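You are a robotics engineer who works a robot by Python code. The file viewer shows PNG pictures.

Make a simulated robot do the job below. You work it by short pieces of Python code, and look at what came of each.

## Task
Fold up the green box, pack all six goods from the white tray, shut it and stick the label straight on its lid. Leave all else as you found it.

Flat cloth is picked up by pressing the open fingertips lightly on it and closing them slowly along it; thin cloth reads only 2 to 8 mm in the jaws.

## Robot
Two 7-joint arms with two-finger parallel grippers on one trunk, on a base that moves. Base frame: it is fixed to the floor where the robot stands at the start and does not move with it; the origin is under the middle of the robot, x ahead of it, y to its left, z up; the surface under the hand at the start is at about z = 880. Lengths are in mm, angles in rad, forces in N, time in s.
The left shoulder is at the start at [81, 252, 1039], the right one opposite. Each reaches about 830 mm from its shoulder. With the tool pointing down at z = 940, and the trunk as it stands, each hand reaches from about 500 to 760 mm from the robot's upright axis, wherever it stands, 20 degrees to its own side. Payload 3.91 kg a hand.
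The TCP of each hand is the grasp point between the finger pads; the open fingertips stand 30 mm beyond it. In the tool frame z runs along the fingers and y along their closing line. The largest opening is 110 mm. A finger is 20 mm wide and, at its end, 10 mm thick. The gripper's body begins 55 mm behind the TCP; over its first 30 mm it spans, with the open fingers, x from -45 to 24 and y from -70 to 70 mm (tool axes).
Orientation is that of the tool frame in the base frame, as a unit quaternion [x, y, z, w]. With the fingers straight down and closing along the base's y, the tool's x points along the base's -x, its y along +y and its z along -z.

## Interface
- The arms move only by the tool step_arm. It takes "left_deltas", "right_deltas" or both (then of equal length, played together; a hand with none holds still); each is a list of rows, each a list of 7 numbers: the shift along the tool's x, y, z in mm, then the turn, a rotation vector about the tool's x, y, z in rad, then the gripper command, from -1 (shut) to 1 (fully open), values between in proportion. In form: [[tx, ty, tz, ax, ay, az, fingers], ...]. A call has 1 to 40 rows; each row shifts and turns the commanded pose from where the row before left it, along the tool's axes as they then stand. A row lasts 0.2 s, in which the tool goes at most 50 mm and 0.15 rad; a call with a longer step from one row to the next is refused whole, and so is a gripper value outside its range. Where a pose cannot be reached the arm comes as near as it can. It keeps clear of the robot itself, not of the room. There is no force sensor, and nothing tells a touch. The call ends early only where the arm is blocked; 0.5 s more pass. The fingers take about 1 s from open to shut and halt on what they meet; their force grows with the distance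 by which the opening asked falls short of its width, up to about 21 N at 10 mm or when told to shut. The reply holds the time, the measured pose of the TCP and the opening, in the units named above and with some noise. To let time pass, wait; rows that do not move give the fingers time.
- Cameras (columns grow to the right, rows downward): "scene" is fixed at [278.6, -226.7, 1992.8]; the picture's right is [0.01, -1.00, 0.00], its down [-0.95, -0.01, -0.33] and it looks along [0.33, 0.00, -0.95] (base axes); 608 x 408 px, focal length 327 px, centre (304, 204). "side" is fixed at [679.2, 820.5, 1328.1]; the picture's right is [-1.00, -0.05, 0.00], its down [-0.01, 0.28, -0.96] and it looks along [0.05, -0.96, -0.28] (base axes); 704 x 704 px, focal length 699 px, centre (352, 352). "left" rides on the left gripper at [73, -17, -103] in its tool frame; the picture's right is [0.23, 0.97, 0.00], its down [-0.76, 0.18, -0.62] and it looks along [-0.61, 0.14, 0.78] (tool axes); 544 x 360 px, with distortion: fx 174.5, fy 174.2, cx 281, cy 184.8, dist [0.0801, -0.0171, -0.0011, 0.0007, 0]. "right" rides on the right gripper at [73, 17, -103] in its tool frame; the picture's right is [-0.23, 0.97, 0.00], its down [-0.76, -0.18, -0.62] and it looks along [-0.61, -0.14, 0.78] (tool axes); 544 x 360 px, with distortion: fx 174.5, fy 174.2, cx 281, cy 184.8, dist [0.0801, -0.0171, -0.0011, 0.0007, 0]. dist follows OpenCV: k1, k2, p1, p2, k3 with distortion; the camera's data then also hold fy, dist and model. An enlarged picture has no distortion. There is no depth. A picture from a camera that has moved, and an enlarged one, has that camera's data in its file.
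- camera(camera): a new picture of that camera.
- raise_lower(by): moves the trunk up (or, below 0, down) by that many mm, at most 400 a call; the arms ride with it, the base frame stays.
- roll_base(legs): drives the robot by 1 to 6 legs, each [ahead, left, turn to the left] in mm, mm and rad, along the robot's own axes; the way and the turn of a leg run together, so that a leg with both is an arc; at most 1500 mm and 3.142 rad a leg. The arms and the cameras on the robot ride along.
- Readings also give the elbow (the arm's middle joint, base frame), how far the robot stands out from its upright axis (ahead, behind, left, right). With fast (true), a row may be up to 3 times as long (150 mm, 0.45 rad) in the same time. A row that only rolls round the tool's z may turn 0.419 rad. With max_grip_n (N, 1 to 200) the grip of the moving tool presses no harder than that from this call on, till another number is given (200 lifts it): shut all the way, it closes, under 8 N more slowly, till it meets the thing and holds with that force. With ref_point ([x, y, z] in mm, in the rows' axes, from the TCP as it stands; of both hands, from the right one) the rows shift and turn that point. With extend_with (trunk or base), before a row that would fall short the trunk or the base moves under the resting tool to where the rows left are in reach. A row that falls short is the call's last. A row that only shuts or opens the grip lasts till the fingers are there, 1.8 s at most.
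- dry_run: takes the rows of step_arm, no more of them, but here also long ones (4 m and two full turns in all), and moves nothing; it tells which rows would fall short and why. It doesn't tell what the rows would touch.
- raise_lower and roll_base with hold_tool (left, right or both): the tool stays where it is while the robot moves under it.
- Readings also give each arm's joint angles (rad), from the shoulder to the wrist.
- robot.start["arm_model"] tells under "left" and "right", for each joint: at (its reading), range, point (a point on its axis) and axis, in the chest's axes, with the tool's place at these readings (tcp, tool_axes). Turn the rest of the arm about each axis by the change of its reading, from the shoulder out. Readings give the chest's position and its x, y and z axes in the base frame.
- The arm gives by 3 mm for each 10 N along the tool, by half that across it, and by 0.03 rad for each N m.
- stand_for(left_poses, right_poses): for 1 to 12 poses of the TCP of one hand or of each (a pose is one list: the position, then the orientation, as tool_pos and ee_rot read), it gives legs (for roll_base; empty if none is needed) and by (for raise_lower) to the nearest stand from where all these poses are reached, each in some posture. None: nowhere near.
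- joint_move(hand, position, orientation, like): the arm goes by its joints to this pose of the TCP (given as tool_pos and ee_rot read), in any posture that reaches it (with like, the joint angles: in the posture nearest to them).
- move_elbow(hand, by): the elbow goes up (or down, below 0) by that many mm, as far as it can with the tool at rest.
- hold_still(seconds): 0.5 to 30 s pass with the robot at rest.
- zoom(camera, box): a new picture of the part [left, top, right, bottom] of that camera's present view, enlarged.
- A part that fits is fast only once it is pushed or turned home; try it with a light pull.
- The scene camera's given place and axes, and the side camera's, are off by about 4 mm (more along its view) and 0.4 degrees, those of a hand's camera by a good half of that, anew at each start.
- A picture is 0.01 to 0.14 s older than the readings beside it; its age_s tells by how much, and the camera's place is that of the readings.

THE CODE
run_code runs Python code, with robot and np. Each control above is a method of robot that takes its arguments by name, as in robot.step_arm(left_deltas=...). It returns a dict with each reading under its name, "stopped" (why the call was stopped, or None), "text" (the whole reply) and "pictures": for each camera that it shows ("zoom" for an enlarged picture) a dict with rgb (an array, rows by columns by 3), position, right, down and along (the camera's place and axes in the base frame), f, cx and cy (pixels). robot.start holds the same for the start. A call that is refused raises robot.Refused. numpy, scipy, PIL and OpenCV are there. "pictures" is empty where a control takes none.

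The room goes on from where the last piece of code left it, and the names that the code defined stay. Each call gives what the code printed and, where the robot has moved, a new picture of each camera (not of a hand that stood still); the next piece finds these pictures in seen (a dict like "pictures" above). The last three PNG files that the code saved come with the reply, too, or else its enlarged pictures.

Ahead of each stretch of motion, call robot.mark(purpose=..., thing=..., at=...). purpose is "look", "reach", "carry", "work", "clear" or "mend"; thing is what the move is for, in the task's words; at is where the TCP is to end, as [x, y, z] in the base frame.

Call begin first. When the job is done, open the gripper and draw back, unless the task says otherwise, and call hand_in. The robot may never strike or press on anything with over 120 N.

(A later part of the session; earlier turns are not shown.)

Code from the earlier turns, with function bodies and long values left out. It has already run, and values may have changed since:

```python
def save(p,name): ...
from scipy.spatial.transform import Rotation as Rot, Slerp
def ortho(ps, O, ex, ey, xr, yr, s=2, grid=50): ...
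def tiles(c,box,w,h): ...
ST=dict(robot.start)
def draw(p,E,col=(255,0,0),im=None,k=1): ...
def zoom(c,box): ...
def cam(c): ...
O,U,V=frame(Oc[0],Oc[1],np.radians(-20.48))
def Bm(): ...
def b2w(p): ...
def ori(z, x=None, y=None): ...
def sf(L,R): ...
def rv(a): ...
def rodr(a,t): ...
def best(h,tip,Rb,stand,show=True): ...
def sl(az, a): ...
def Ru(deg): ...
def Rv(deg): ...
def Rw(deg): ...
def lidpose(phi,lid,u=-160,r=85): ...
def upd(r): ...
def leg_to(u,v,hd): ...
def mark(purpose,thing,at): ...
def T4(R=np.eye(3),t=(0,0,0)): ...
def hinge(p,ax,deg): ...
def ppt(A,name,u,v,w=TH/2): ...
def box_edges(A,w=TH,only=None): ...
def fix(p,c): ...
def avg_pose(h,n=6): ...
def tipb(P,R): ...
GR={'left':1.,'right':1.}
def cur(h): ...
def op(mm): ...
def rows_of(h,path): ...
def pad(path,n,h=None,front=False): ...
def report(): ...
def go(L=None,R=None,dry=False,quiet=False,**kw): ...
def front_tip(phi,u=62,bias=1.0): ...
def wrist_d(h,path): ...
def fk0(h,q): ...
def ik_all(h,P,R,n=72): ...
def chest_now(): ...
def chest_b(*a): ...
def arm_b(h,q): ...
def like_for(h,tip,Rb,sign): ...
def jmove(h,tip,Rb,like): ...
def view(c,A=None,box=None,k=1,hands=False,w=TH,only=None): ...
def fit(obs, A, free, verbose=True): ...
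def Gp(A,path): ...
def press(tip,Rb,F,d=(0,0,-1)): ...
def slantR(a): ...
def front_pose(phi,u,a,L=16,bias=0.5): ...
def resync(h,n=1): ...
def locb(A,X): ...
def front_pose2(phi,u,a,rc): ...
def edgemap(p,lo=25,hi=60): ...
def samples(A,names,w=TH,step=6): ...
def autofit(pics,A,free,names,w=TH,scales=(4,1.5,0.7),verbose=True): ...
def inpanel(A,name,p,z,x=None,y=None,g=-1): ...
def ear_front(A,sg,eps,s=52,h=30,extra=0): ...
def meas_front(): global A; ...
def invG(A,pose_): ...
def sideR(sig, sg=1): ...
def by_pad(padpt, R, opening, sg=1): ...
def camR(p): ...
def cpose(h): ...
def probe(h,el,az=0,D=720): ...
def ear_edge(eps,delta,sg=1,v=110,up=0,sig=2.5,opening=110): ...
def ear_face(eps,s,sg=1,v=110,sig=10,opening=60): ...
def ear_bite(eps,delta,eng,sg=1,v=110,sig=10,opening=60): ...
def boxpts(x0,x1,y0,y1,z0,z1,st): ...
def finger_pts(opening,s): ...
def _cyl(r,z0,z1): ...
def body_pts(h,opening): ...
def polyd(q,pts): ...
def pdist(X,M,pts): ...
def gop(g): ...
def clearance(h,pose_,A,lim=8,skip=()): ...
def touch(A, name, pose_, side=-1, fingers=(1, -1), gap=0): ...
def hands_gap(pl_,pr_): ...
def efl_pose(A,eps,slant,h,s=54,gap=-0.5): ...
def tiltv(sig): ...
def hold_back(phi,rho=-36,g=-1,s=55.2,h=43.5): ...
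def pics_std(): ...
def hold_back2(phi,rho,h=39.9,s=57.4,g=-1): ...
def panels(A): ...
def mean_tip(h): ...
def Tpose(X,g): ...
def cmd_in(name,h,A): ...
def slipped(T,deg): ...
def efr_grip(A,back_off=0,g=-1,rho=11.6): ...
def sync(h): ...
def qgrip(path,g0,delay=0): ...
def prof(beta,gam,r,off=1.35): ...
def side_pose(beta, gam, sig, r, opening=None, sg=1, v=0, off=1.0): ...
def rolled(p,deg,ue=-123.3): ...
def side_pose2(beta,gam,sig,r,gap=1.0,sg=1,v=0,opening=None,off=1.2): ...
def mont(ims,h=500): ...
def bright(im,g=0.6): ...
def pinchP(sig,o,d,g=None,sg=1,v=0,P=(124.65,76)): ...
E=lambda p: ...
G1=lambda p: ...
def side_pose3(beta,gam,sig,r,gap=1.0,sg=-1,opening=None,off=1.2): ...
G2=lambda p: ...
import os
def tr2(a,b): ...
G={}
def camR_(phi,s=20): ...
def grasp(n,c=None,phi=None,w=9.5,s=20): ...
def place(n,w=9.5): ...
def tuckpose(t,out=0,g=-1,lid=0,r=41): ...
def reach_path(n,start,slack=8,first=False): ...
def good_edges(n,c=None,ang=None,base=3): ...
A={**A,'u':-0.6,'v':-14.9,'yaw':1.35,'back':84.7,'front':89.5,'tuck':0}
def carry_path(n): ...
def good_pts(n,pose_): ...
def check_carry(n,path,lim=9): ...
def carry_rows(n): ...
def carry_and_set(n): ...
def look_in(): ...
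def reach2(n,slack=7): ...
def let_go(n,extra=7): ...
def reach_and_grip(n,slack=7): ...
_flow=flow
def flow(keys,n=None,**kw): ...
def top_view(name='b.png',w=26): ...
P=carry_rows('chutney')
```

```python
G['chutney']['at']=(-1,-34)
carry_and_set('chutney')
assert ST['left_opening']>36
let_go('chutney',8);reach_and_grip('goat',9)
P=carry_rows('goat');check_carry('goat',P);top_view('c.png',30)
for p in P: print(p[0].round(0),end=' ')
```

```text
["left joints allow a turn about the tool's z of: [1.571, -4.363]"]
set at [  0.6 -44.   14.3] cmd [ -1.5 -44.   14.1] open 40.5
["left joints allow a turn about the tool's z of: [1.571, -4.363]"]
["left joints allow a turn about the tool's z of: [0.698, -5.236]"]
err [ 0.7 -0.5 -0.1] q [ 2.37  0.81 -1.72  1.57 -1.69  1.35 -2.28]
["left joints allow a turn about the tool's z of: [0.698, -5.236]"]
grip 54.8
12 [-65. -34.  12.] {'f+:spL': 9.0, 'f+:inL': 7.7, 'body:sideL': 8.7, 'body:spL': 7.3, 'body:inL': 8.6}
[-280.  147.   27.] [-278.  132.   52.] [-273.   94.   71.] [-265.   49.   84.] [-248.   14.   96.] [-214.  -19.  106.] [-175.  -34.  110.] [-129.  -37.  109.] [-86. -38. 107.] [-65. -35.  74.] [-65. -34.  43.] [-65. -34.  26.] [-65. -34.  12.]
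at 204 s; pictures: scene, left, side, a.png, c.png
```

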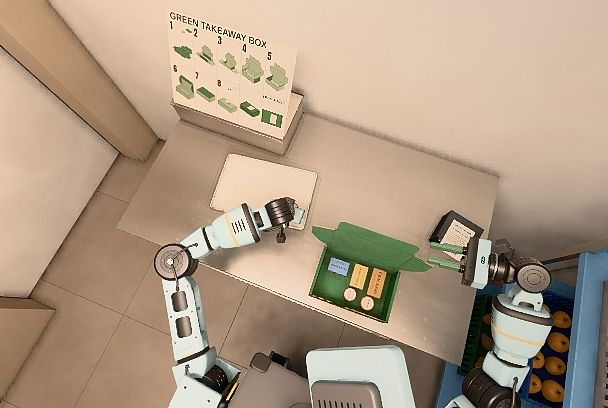

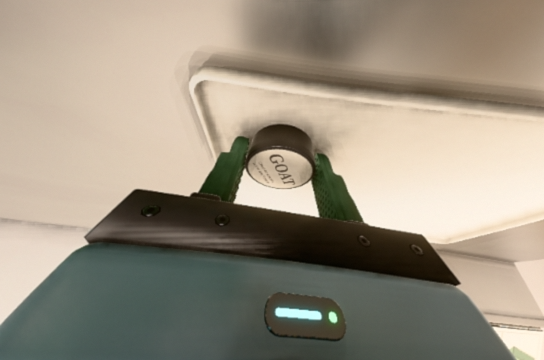

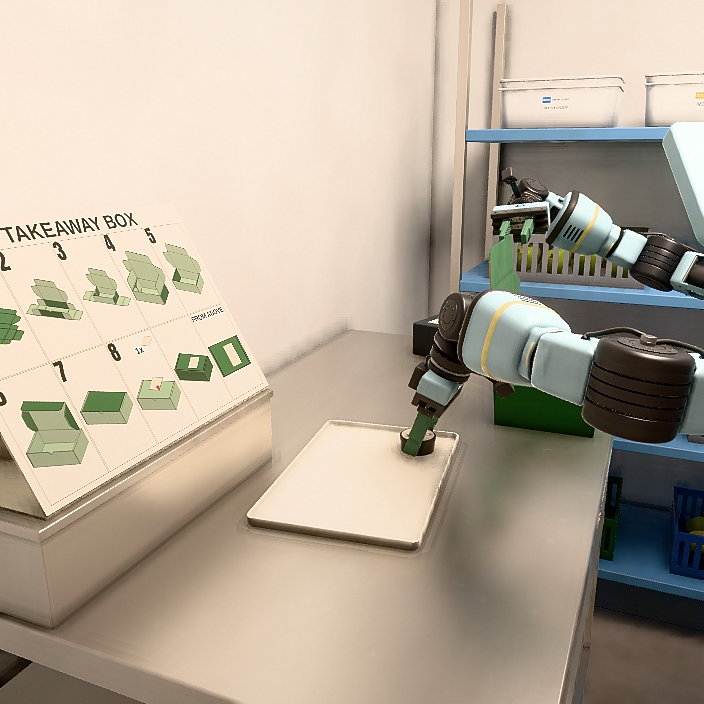

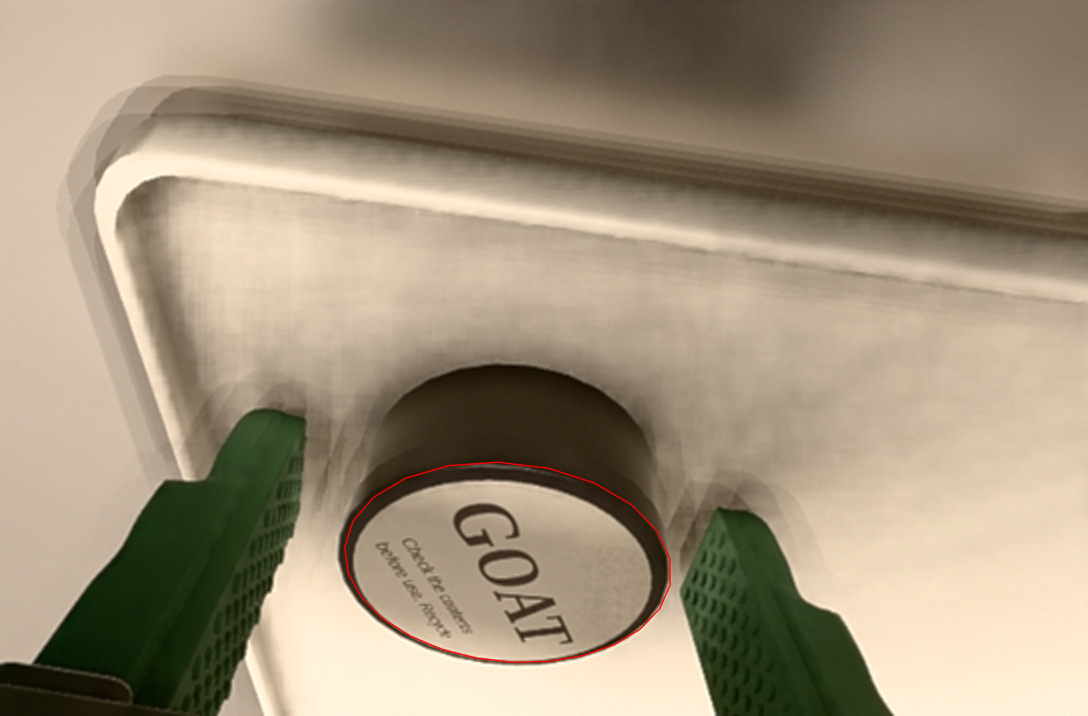

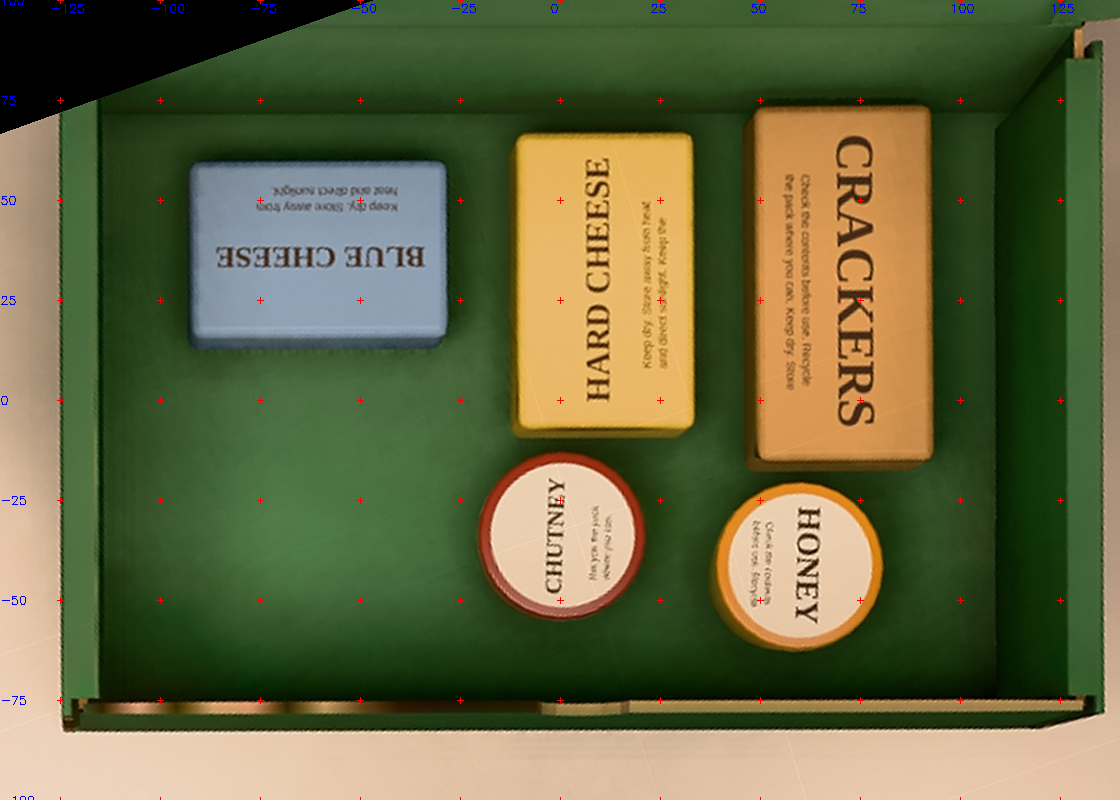

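```python
EB=np.array([-1.5,0.8,0.3])
carry_and_set('goat');let_go('goat',7)
pr=zoom('right',[200,20,380,215]);save(draw(pr,box_edges(A,1.35,['tuck','lid','flapR']),k=2),'a.png')
print((mean_tip('right')[0]-cur('right')[0]).round(1))
pd=zoom('side',[460,220,640,450]);save(draw(pd,box_edges(A,only=['tuck','lid','flapL','flapR','sideL','front'])),'b.png')
```

```text
["left joints allow a turn about the tool's z of: [1.571, -4.363]"]
set at [-64.6 -32.2  11. ] cmd [-66.2 -33.5  10.9] open 54.8
["left joints allow a turn about the tool's z of: [1.571, -4.363]"]
[-3.3  0.3 -1.6]
at 208 s; pictures: scene, left, side, a.png, b.png
```

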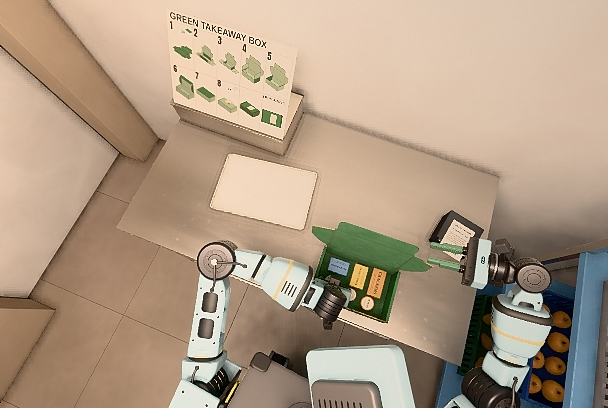

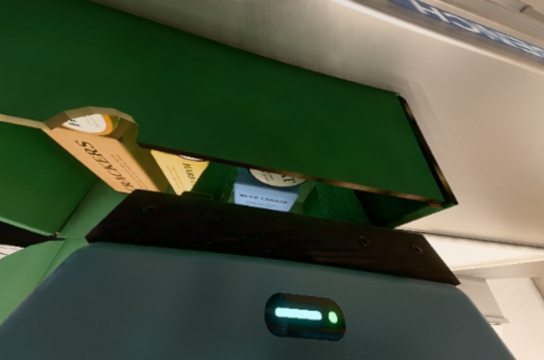

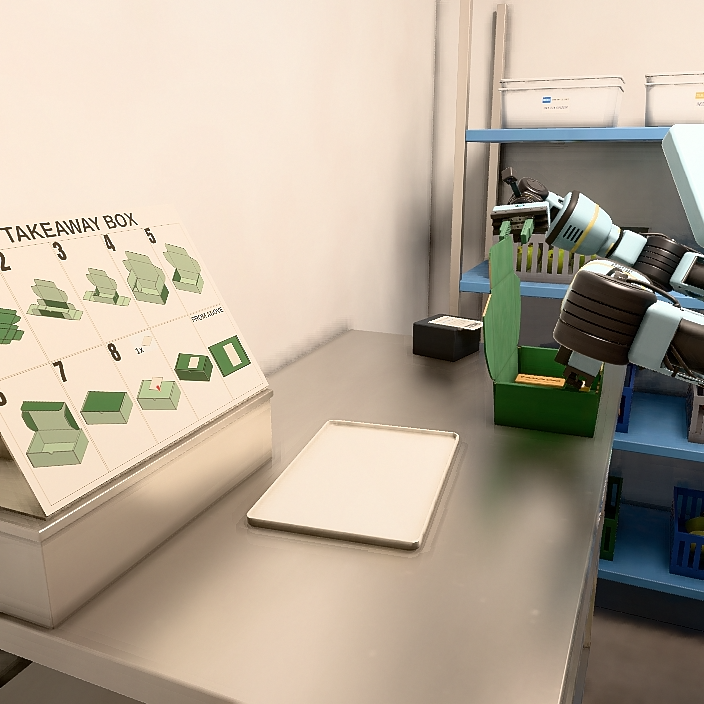

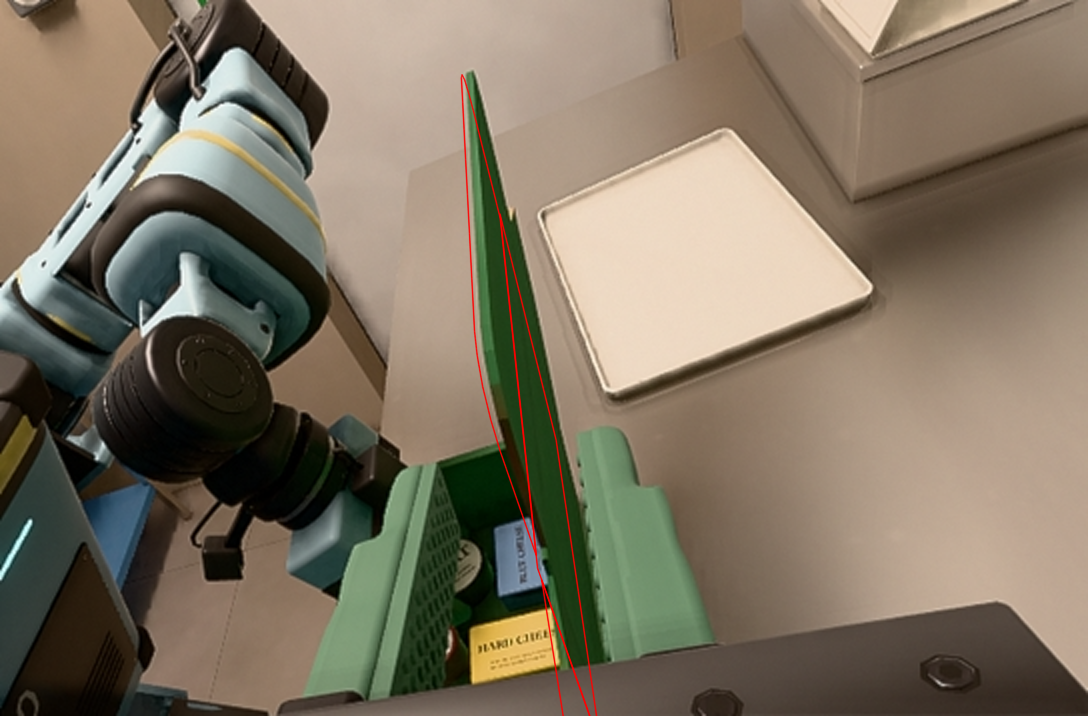

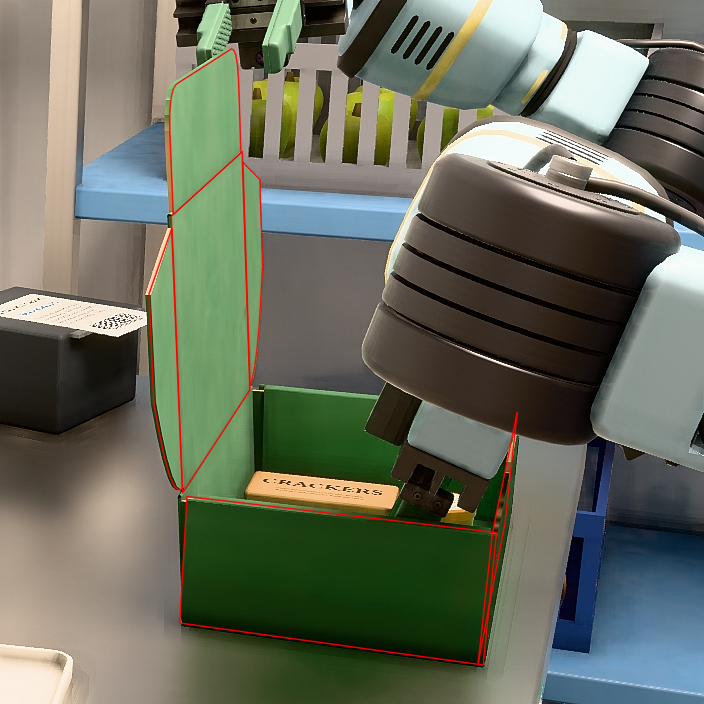

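```python
sync('right');Y=Rw(A['yaw'])
def flapR_(sg,sig=60,psi=10):
    s,p=np.radians([sig,psi]);return Rw(A['yaw'])@ori([-sg*np.sin(s)*np.cos(p),np.sin(s)*np.sin(p),-np.cos(s)],x=[-sg*np.sin(p),-np.cos(p),0])
def flap_pose(sg,alpha,f,d=48,s=95,gap=0,back=None):
    n='flapR' if sg>0 else 'flapL';bk=A['back'] if back is None else back
    C=ppt({**A,'back':bk,'lid':180-bk-alpha,n:f},n,sg*(112.7+d),152+s,-gap);R=flapR_(sg);yin=R[:,1]*np.sign(R[2,1])
    return C-9*R[:,0]-8.5*yin,R,-1
al0=180-A['back']
FL0=flap_pose(-1,al0,0,gap=12);FR0=flap_pose(1,al0,0,gap=12)
print(FL0[0].round(0),FR0[0].round(0))
st=cur('left');sl=Slerp([0,1],Rot.from_matrix([st[1],FL0[1]]));Rs=lambda a:sl(a).as_matrix()
KL_=[st,(st[0]+[0,-2,36],st[1],st[2]),(st[0]+[-12,-6,88],st[1],st[2]),(np.array([-165,-20,125]),Rs(0.3),op(25)),(np.array([-222,45,155]),Rs(0.75),-1),(FL0[0]+[-42,4,0],Rs(0.97),-1),FL0]
L14=qgrip(flow(KL_,vmax=44),GR['left'])
tp=lambda t,**k:(lambda p:(p[0]+[0,1.0,0],p[1],p[2]))(tuckpose(t,**k))
R14=flow([cur('right'),tp(0,g=op(30))],n=4)
R15=flow([tp(t) for t in (0,14,28,42,56,70,84,98,112)],n=17)
for i,p in enumerate(L14): print(i,p[0].round(0),round(gop(p[2])),clearance('left',p,A,lim=12,skip=('floor',)))
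print(len(L14));t=go(L14,R14+[tp(0)]+R15,dry=True)
```

```text
[-170.   97.  160.] [163. 105. 160.]
0 [-66. -34.  25.] 62 {'f+:efL': 8.8, 'f+:sideL': 11.6, 'f+:spL': 7.4, 'f+:inL': 6.1}
1 [-67. -36.  57.] 62 {'f+:sideL': 11.6, 'f+:spL': 7.2, 'f+:inL': 6.6}
2 [-77. -39.  97.] 62 {}
3 [-102.  -36.  111.] 50 {}
4 [-140.  -28.  119.] 36 {}
5 [-168.  -19.  126.] 24 {}
6 [-187.   -7.  135.] 18 {}
7 [-205.    8.  143.] 12 {}
8 [-217.   25.  150.] 6 {}
9 [-222.   45.  155.] 0 {}
10 [-220.   77.  158.] 0 {}
11 [-212.  101.  160.] 0 {}
12 [-188.  100.  160.] 0 {}
13 [-170.   97.  160.] 0 {'f+:flapL': 8.2, 'f-:flapL': 7.2}
14
left 22 rows, max 42.7 0.117
right 22 rows, max 16.0 0.129
every row is in reach
at 208 s; pictures: scene, side
```

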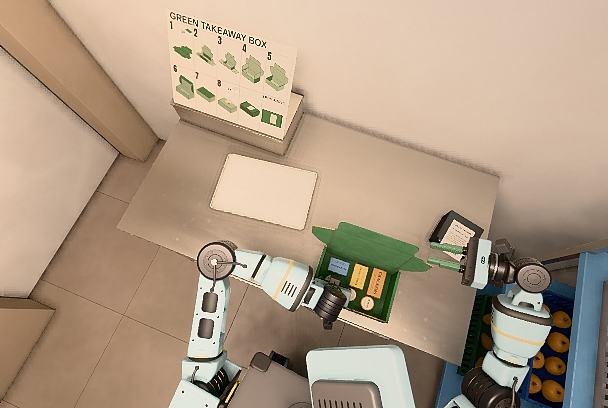

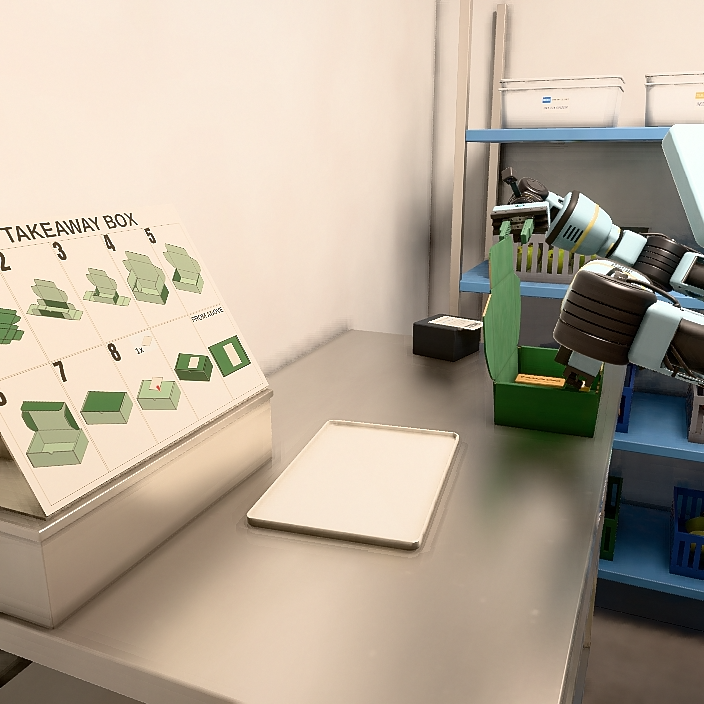

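```python
mark('reach','tuck flap and left flap of the lid',tp(0)[0]-30*tp(0)[1][:,2])
go(L14,pad(R14,len(L14),'right',front=True),quiet=True)
go(None,[tp(0)],max_grip_n=200)
assert 1<ST['right_opening']<4.5
mark('work','tuck flap of the lid',R15[-1][0]-30*R15[-1][1][:,2])
go(None,R15)
B={**A,'tuck':112}
ps=zoom('scene',[290,205,450,335]); pd=zoom('side',[450,230,640,450])
o2=['tuck','lid','flapL','flapR','sideL','sideR','front','back']
save(draw(ps,box_edges(B,only=o2)),'a.png');save(draw(pd,box_edges(B,only=o2)),'b.png')
print((mean_tip('left')[0]-cur('left')[0]).round(1),(mean_tip('right')[0]-cur('right')[0]).round(1))
```

```text
["left joints allow a turn about the tool's z of: [0.698, -5.934]", "right joints allow a turn about the tool's z of: [0.873, -5.411]"]
["right joints allow a turn about the tool's z of: [0.873, -5.411]"]
left tip [-168.6   97.   161.8] err [ 1.1 -0.1  1.7] rot err [-0.004  0.005 -0.001] open 0.2 q [ 2.24  0.96 -1.33  1.57 -0.86  1.04 -2.32] elbow [-525. -181.  183.]
right tip [ 84.6  92.2 269.2] err [1.7 0.3 0.5] rot err [-0.001  0.     0.003] open 2.3 q [ 2.24  0.46 -1.07  0.96  2.47 -1.44  2.22] elbow [ 367. -168.  198.]
["right joints allow a turn about the tool's z of: [2.967, -3.665]"]
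left tip [-168.6   96.7  162.1] err [ 1.1 -0.4  2. ] rot err [-0.004  0.005 -0.001] open 0.2 q [ 2.23  0.96 -1.34  1.57 -0.86  1.04 -2.32] elbow [-523. -183.  182.]
right tip [ 85.4  48.7 218.4] err [ 1.4 -0.2  2.3] rot err [ 0.002  0.    -0.002] open 2.1 q [ 1.56  0.62 -0.54  1.72  2.12 -0.86  0.54] elbow [ 419. -231.   26.]
[ 0.7 -0.8  2. ] [1.6 0.4 1.4]
at 216 s; pictures: scene, right, left, side, a.png, b.png
```

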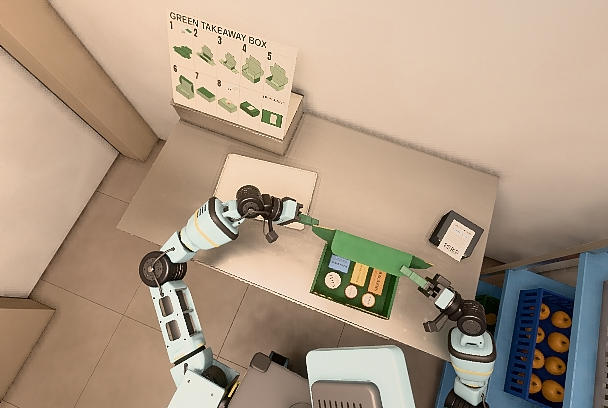

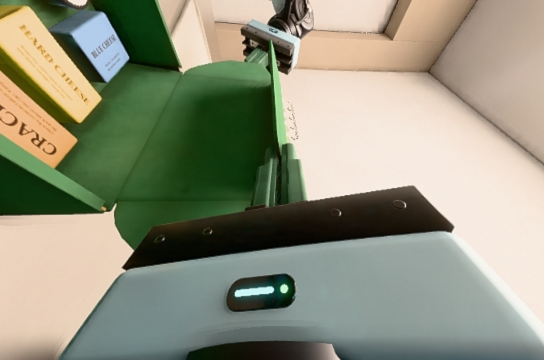

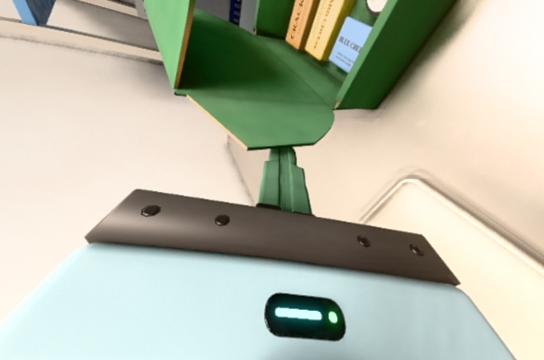

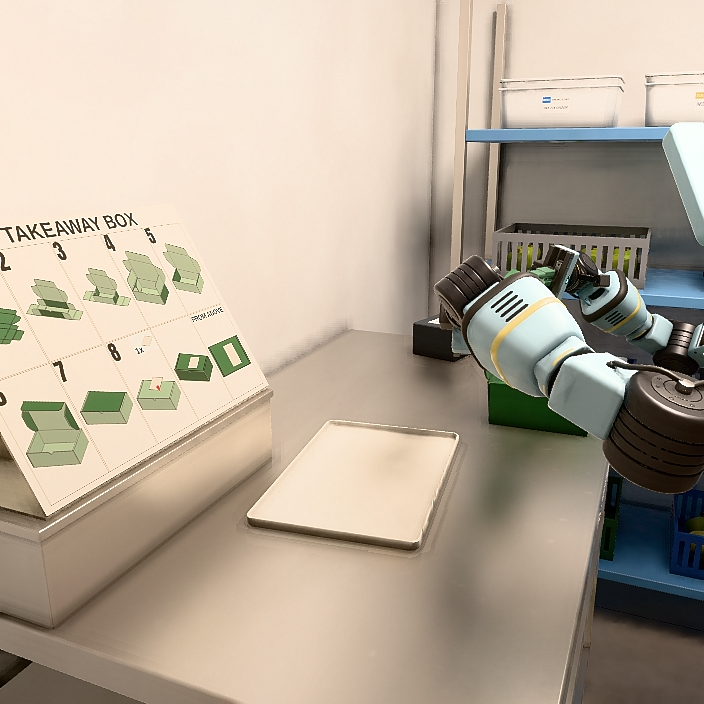

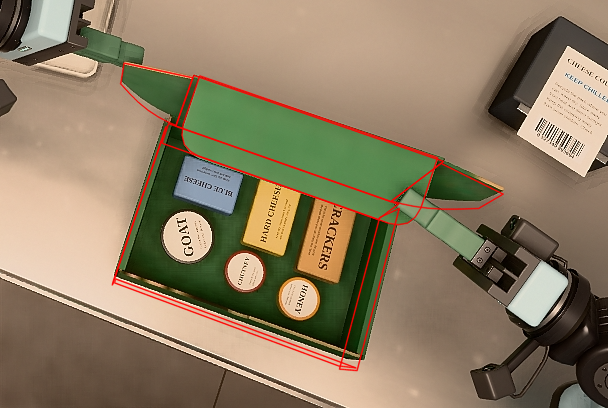

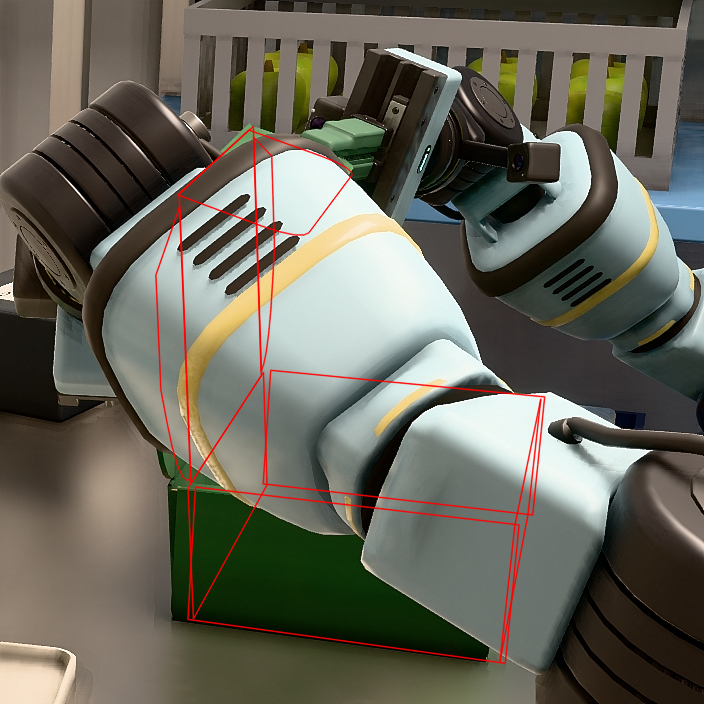

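```python
def top_ortho(w=75,name='b.png',box=(-150,150,-120,100)):
    save(ortho(tiles('scene',[295,235,420,335],66,54),b2w([0,0,w]),U,V,box[:2],box[2:],s=4,grid=25),name)
top_ortho()
B=autofit([ps],{**A,'v':-5,'tuck':108,'lid':4},['u','v','yaw','lid'],['front','sideL','sideR','flapL','flapR','tuck'],scales=(1.5,0.7))
save(draw(ps,box_edges(B,only=o2),k=2),'a.png')
```

```text
{'u': 5.5, 'v': -6.9, 'yaw': 2.2, 'lid': 2.8} inliers 0.47
at 216 s; pictures: b.png, a.png
```

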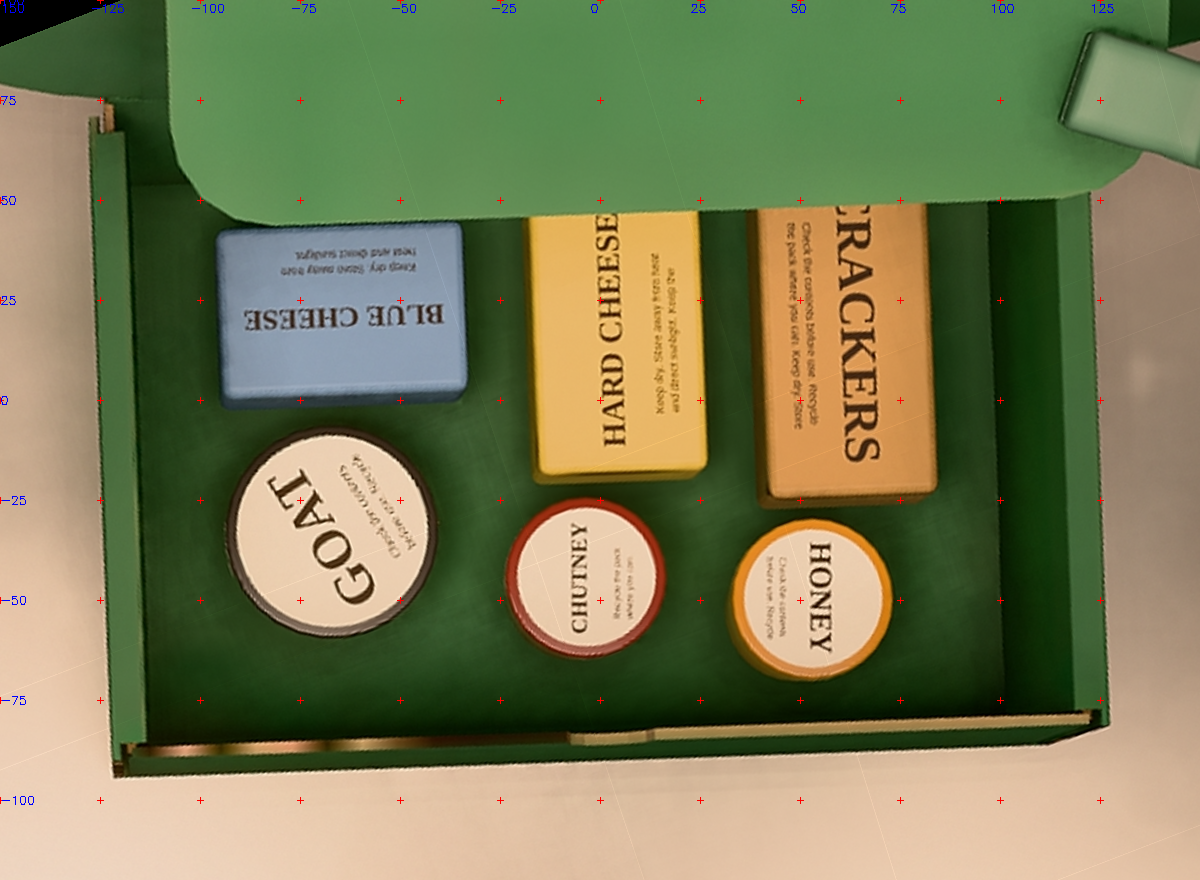

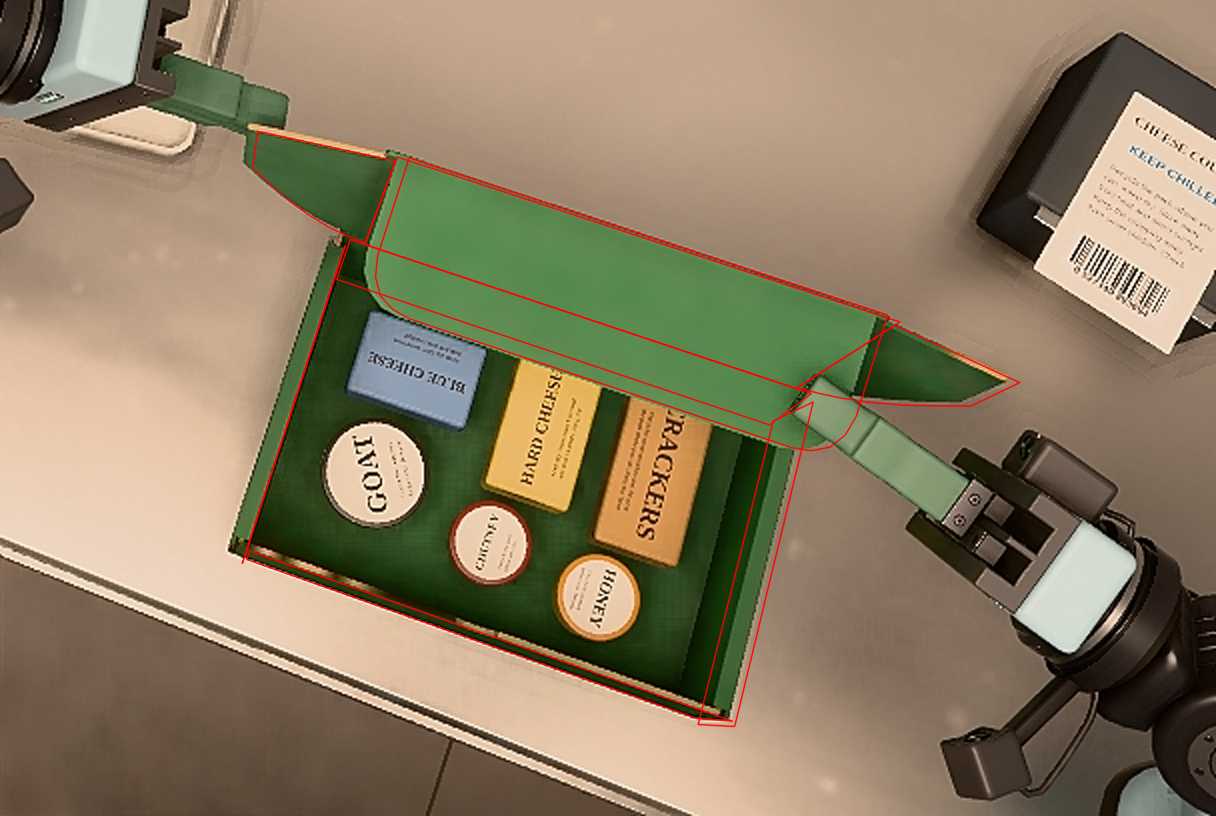

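```python
A={**A,'u':-0.25,'v':-4.8,'yaw':2.05,'lid':0,'tuck':57};Y=Rw(A['yaw'])
FR0=flap_pose(1,al0,0,gap=9)
st=cur('right')
k1=(tuckpose(88,lid=2.5)[0]+[1,0,0],tuckpose(104)[1],op(24));k2=(tuckpose(66,lid=1,out=12)[0],tuckpose(97)[1],op(40))
sl=Slerp([0,1],Rot.from_matrix([k2[1],FR0[1]]));Rs=lambda a:sl(a).as_matrix()
KR=[st,k1,k2,(np.array([152,72,250]),Rs(0.25),op(34)),(np.array([202,106,208]),Rs(0.75),op(6)),(FR0[0]+[24,3,9],Rs(0.97),-1),FR0]
R16=[(st[0],st[1],op(10))]+qgrip(flow(KR,vmax=36),op(10))
for i,p in enumerate(R16): print(i,p[0].round(0),round(gop(p[2])),clearance('right',p,A,lim=12,skip=('floor',)))
t=go(None,R16,dry=True)
```

```text
0 [ 84.  49. 216.] 10 {}
1 [ 84.  49. 220.] 10 {}
2 [ 85.  51. 231.] 23 {'f+:tuck': 4.2}
3 [ 95.  57. 249.] 40 {'f+:tuck': 0.0}
4 [125.  65. 250.] 40 {}
5 [158.  75. 249.] 31 {}
6 [187.  91. 234.] 19 {}
7 [202. 105. 209.] 7 {}
8 [193. 116. 178.] 2 {}
9 [175. 116. 164.] 0 {'f+:flapR': 8.7, 'f-:flapR': 9.6}
10 [162. 114. 160.] 0 {'f+:flapR': 4.3, 'f-:flapR': 5.2}
right 11 rows, max 34.7 0.124
every row is in reach
at 216 s; pictures: scene, side
```

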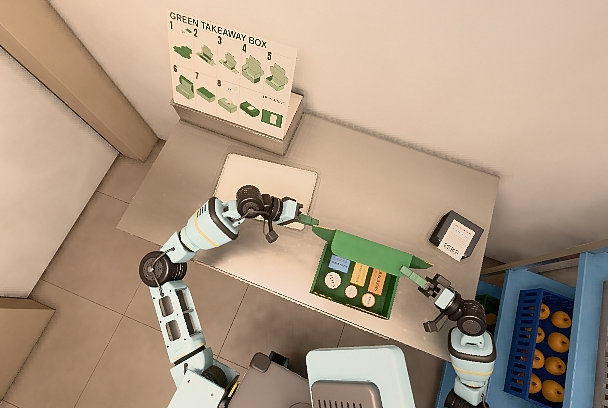

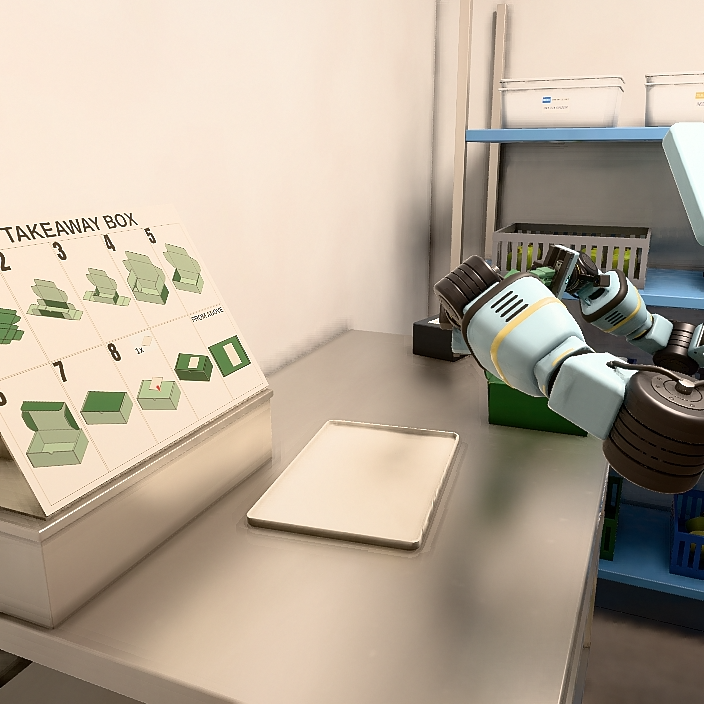

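```python
KR[2]=(k2[0]+[0,1,5],k2[1],op(42));KR[3]=(np.array([152,72,254]),KR[3][1],KR[3][2])
R16=[(st[0],st[1],op(10))]+qgrip(flow(KR,n=11),op(10))
mark('reach','right flap of the lid',FR0[0]-30*FR0[1][:,2])
go(None,R16)
ps=zoom('scene',[290,205,450,335]);pr=cam('right');pl=cam('left')
B=autofit([ps,pr,pl],A,['tuck','lid'],['tuck'],w=1.35)
save(draw(ps,box_edges(B,only=o2),k=2),'a.png');save(np.concatenate([draw(pl,box_edges(B,0,o2)),draw(pr,box_edges(B,0,o2))],1),'c.png');top_ortho()
print((mean_tip('left')[0]-cur('left')[0]).round(1),(mean_tip('right')[0]-cur('right')[0]).round(1))
```

```text
["right joints allow a turn about the tool's z of: [2.443, -3.665]"]
left tip [-168.5   96.8  162.1] err [ 1.2 -0.3  2. ] rot err [-0.004  0.005 -0.001] open 0.2 q [ 2.23  0.96 -1.34  1.57 -0.86  1.04 -2.32] elbow [-525. -184.  182.]
right tip [162.5 112.6 159. ] err [ 0.5 -1.4 -1.3] rot err [ 0.006 -0.004  0.001] open 0.2 q [ 2.    0.58 -0.83  1.12  2.03 -1.51  0.64] elbow [ 404. -186.  134.]
{'tuck': 56.7, 'lid': 1.5} inliers 0.28
[ 1.  -1.1  1.9] [ 1.3 -1.8 -0.5]
at 219 s; pictures: scene, right, side, a.png, c.png, b.png
```

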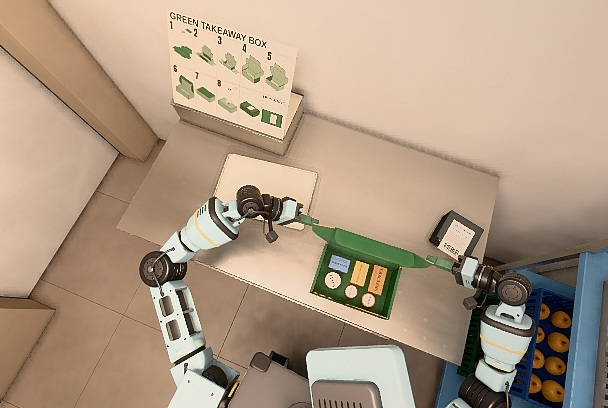

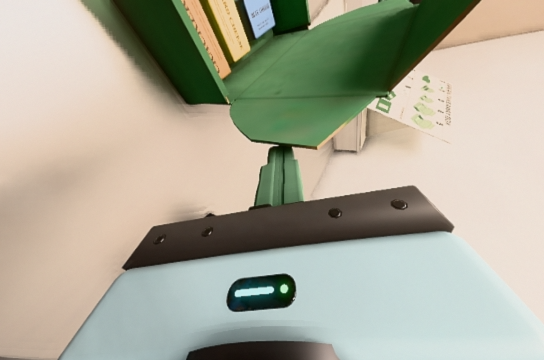

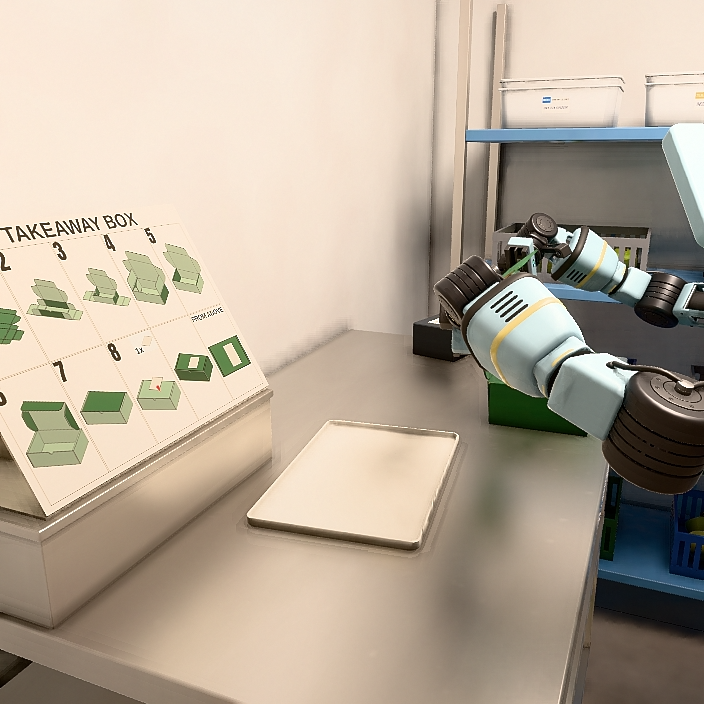

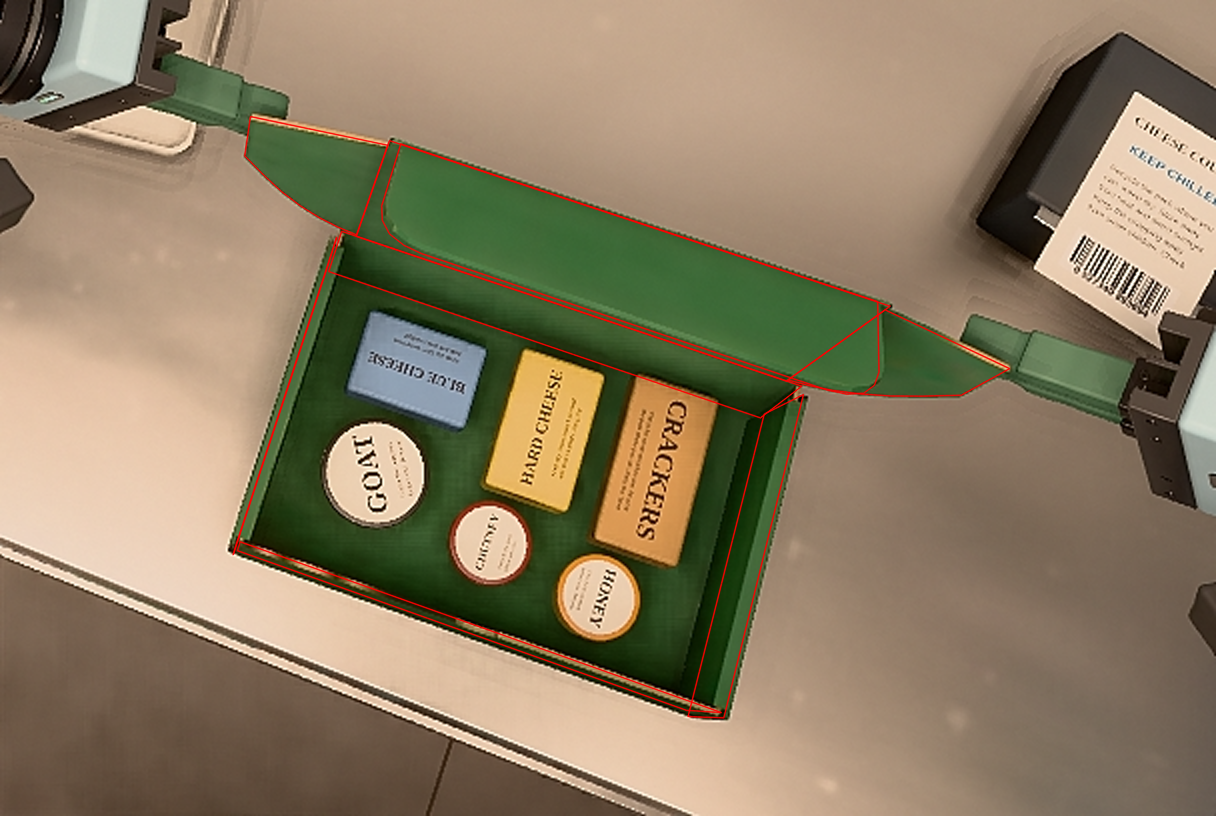

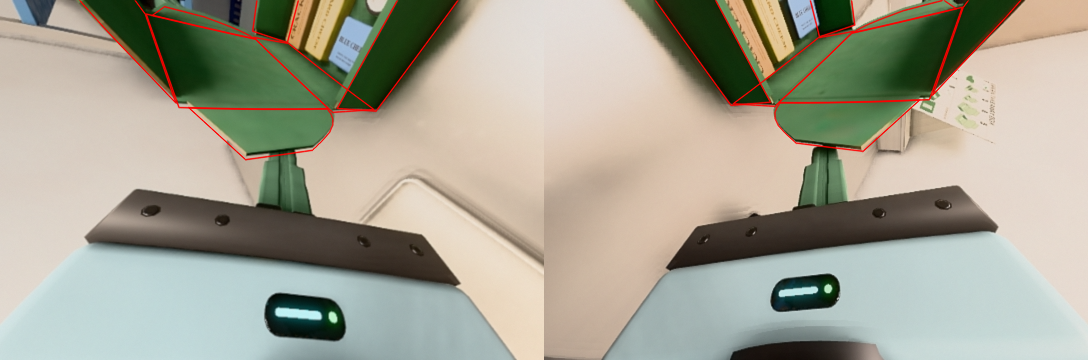

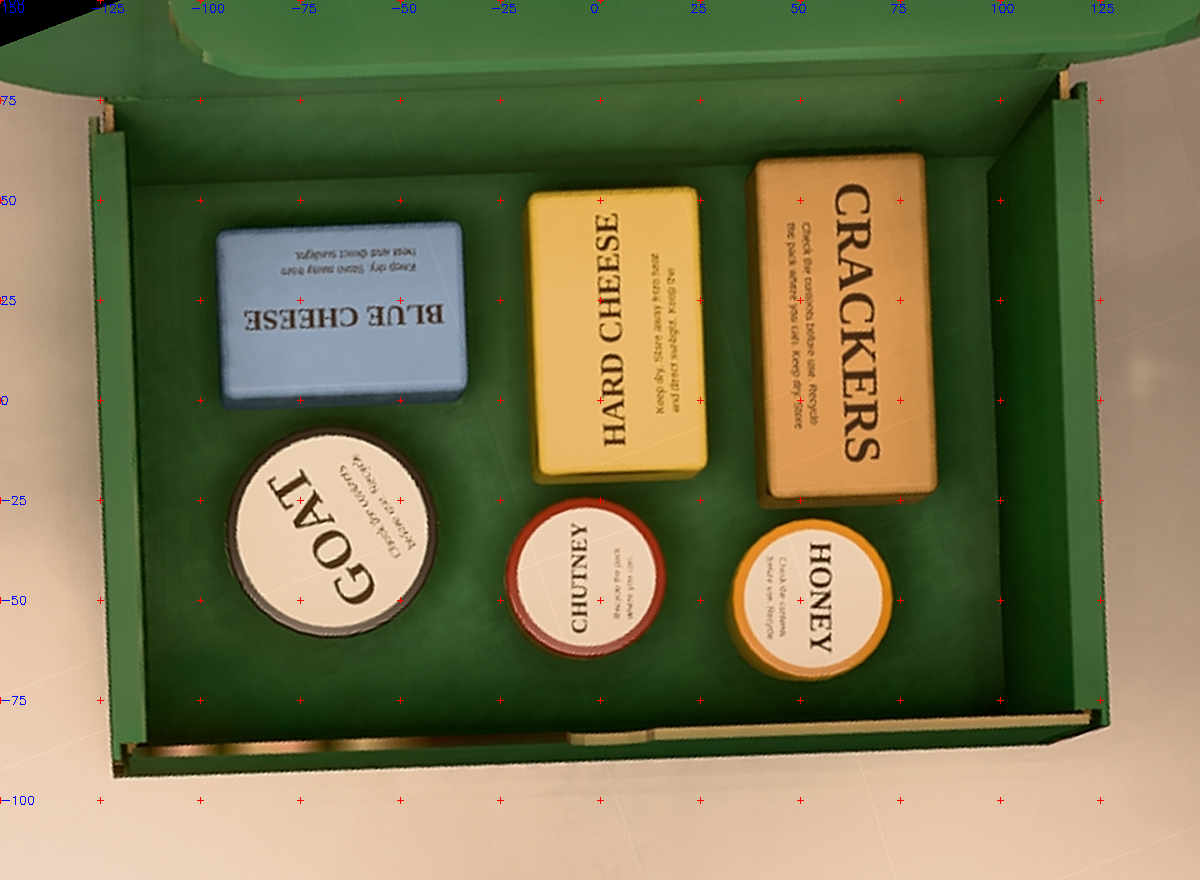

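```python
sync('left');sync('right')
SF=[(92,2),(84,9),(77,19),(75,35),(75,55),(75,75),(75,93)]
PL=flow([cur('left')]+[flap_pose(-1,a,f) for a,f in SF[1:]],n=13);PR=flow([cur('right')]+[flap_pose(1,a,f) for a,f in SF],n=13)
PL=flow([cur('left')]+[flap_pose(-1,a,f) for a,f in SF[1:]],n=12,ease=(True,True));PL=[cur('left')]+PL
for p,q in zip(PL,PR): print(p[0].round(0),q[0].round(0))
PCL=[flap_pose(-1,a,93) for a in (68,61,54,47,40)];PCR=[flap_pose(1,a,93) for a in (68,61,54,47,40)]
t=go(PL+PCL,PR+PCR,dry=True)
print(clearance('right',PR[-1],{**A,'lid':al0-75,'flapR':93},lim=15),clearance('right',PCR[-1],{**A,'lid':al0-40,'flapR':93},lim=15))
```

```text
[-169.   96.  162.] [163. 109. 161.]
[-169.   92.  162.] [163. 101. 162.]
[-169.   84.  162.] [163.  90. 161.]
[-169.   73.  161.] [163.  80. 161.]
[-169.   62.  160.] [163.  69. 159.]
[-167.   51.  157.] [162.  59. 156.]
[-164.   41.  154.] [159.  49. 153.]
[-159.   31.  151.] [154.  40. 151.]
[-151.   24.  149.] [146.  33. 149.]
[-141.   18.  147.] [138.  27. 147.]
[-131.   15.  146.] [128.  24. 146.]
[-122.   14.  146.] [120.  23. 146.]
[-118.   14.  146.] [116.  22. 146.]
left 18 rows, max 13.0 0.005
right 18 rows, max 13.0 0.0
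every row is in reach
{'f+:flapR': -0.5, 'f-:flapR': 4.2} {'f+:flapR': -0.6, 'f+:spR': 14.1, 'f-:flapR': 4.4, 'f-:sideR': 7.4, 'f-:spR': 6.0, 'f-:inR': 7.4}
at 219 s; pictures: scene, side
```

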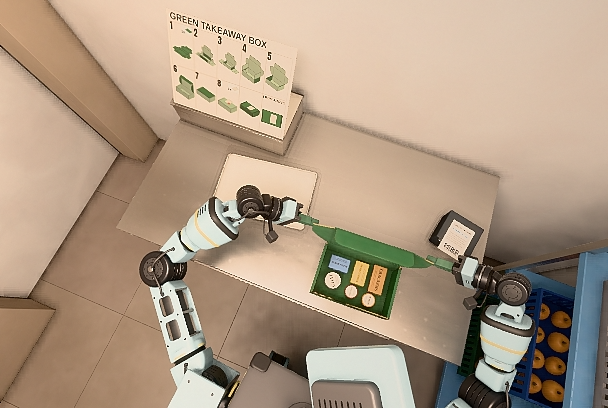

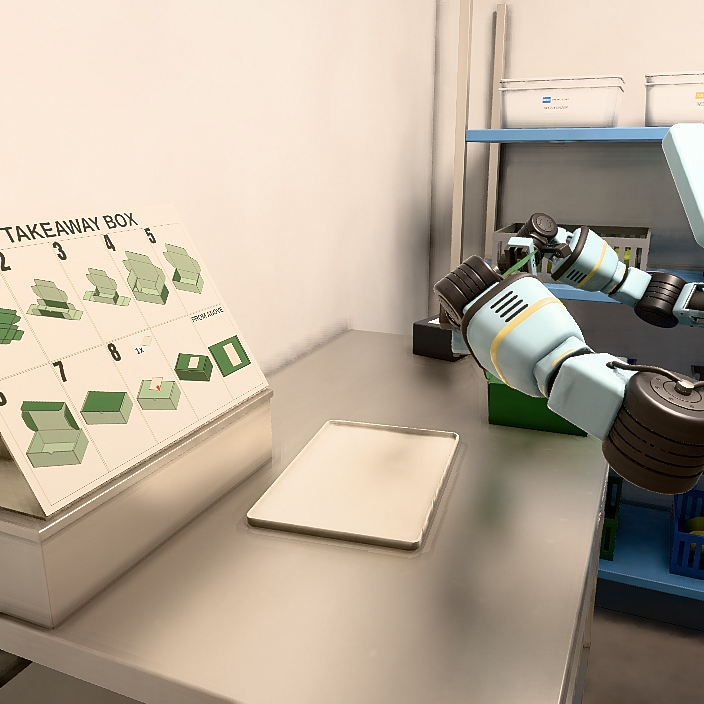

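```python
mark('work','side flaps of the lid',PR[-1][0]-30*PR[-1][1][:,2])
go(PL[:9],PR[:9])
B={**A,'lid':al0-75,'flapL':48,'flapR':48}
ps=zoom('scene',[290,205,450,335]);pr=cam('right');pl=cam('left')
B=autofit([ps,pr,pl],B,['lid','flapL','flapR','back','v'],['tuck','flapL','flapR','front'],w=1.35)
save(draw(ps,box_edges(B,only=o2),k=2),'a.png');save(np.concatenate([draw(pl,box_edges(B,0,o2)),draw(pr,box_edges(B,0,o2))],1),'c.png')
```

```text
["left joints allow a turn about the tool's z of: [0.873, -5.585]", "right joints allow a turn about the tool's z of: [2.269, -3.84]"]
left tip [-150.    26.5  147.1] err [ 0.8  3.  -1.8] rot err [-0.     0.006  0.   ] open 0.2 q [ 2.23  1.1  -1.36  1.91 -0.95  0.89 -2.13] elbow [-556. -218.  180.]
right tip [147.6  34.1 148.6] err [ 1.3  1.1 -0. ] rot err [ 0.003 -0.001 -0.   ] open 0.2 q [ 1.86  0.78 -0.8   1.57  2.07 -1.35  0.83] elbow [ 452. -234.  108.]
{'lid': 20.1, 'flapL': 19.7, 'flapR': 25.2, 'back': 93.2, 'v': 8.0} inliers 0.07
at 222 s; pictures: scene, right, left, side, a.png, c.png
```

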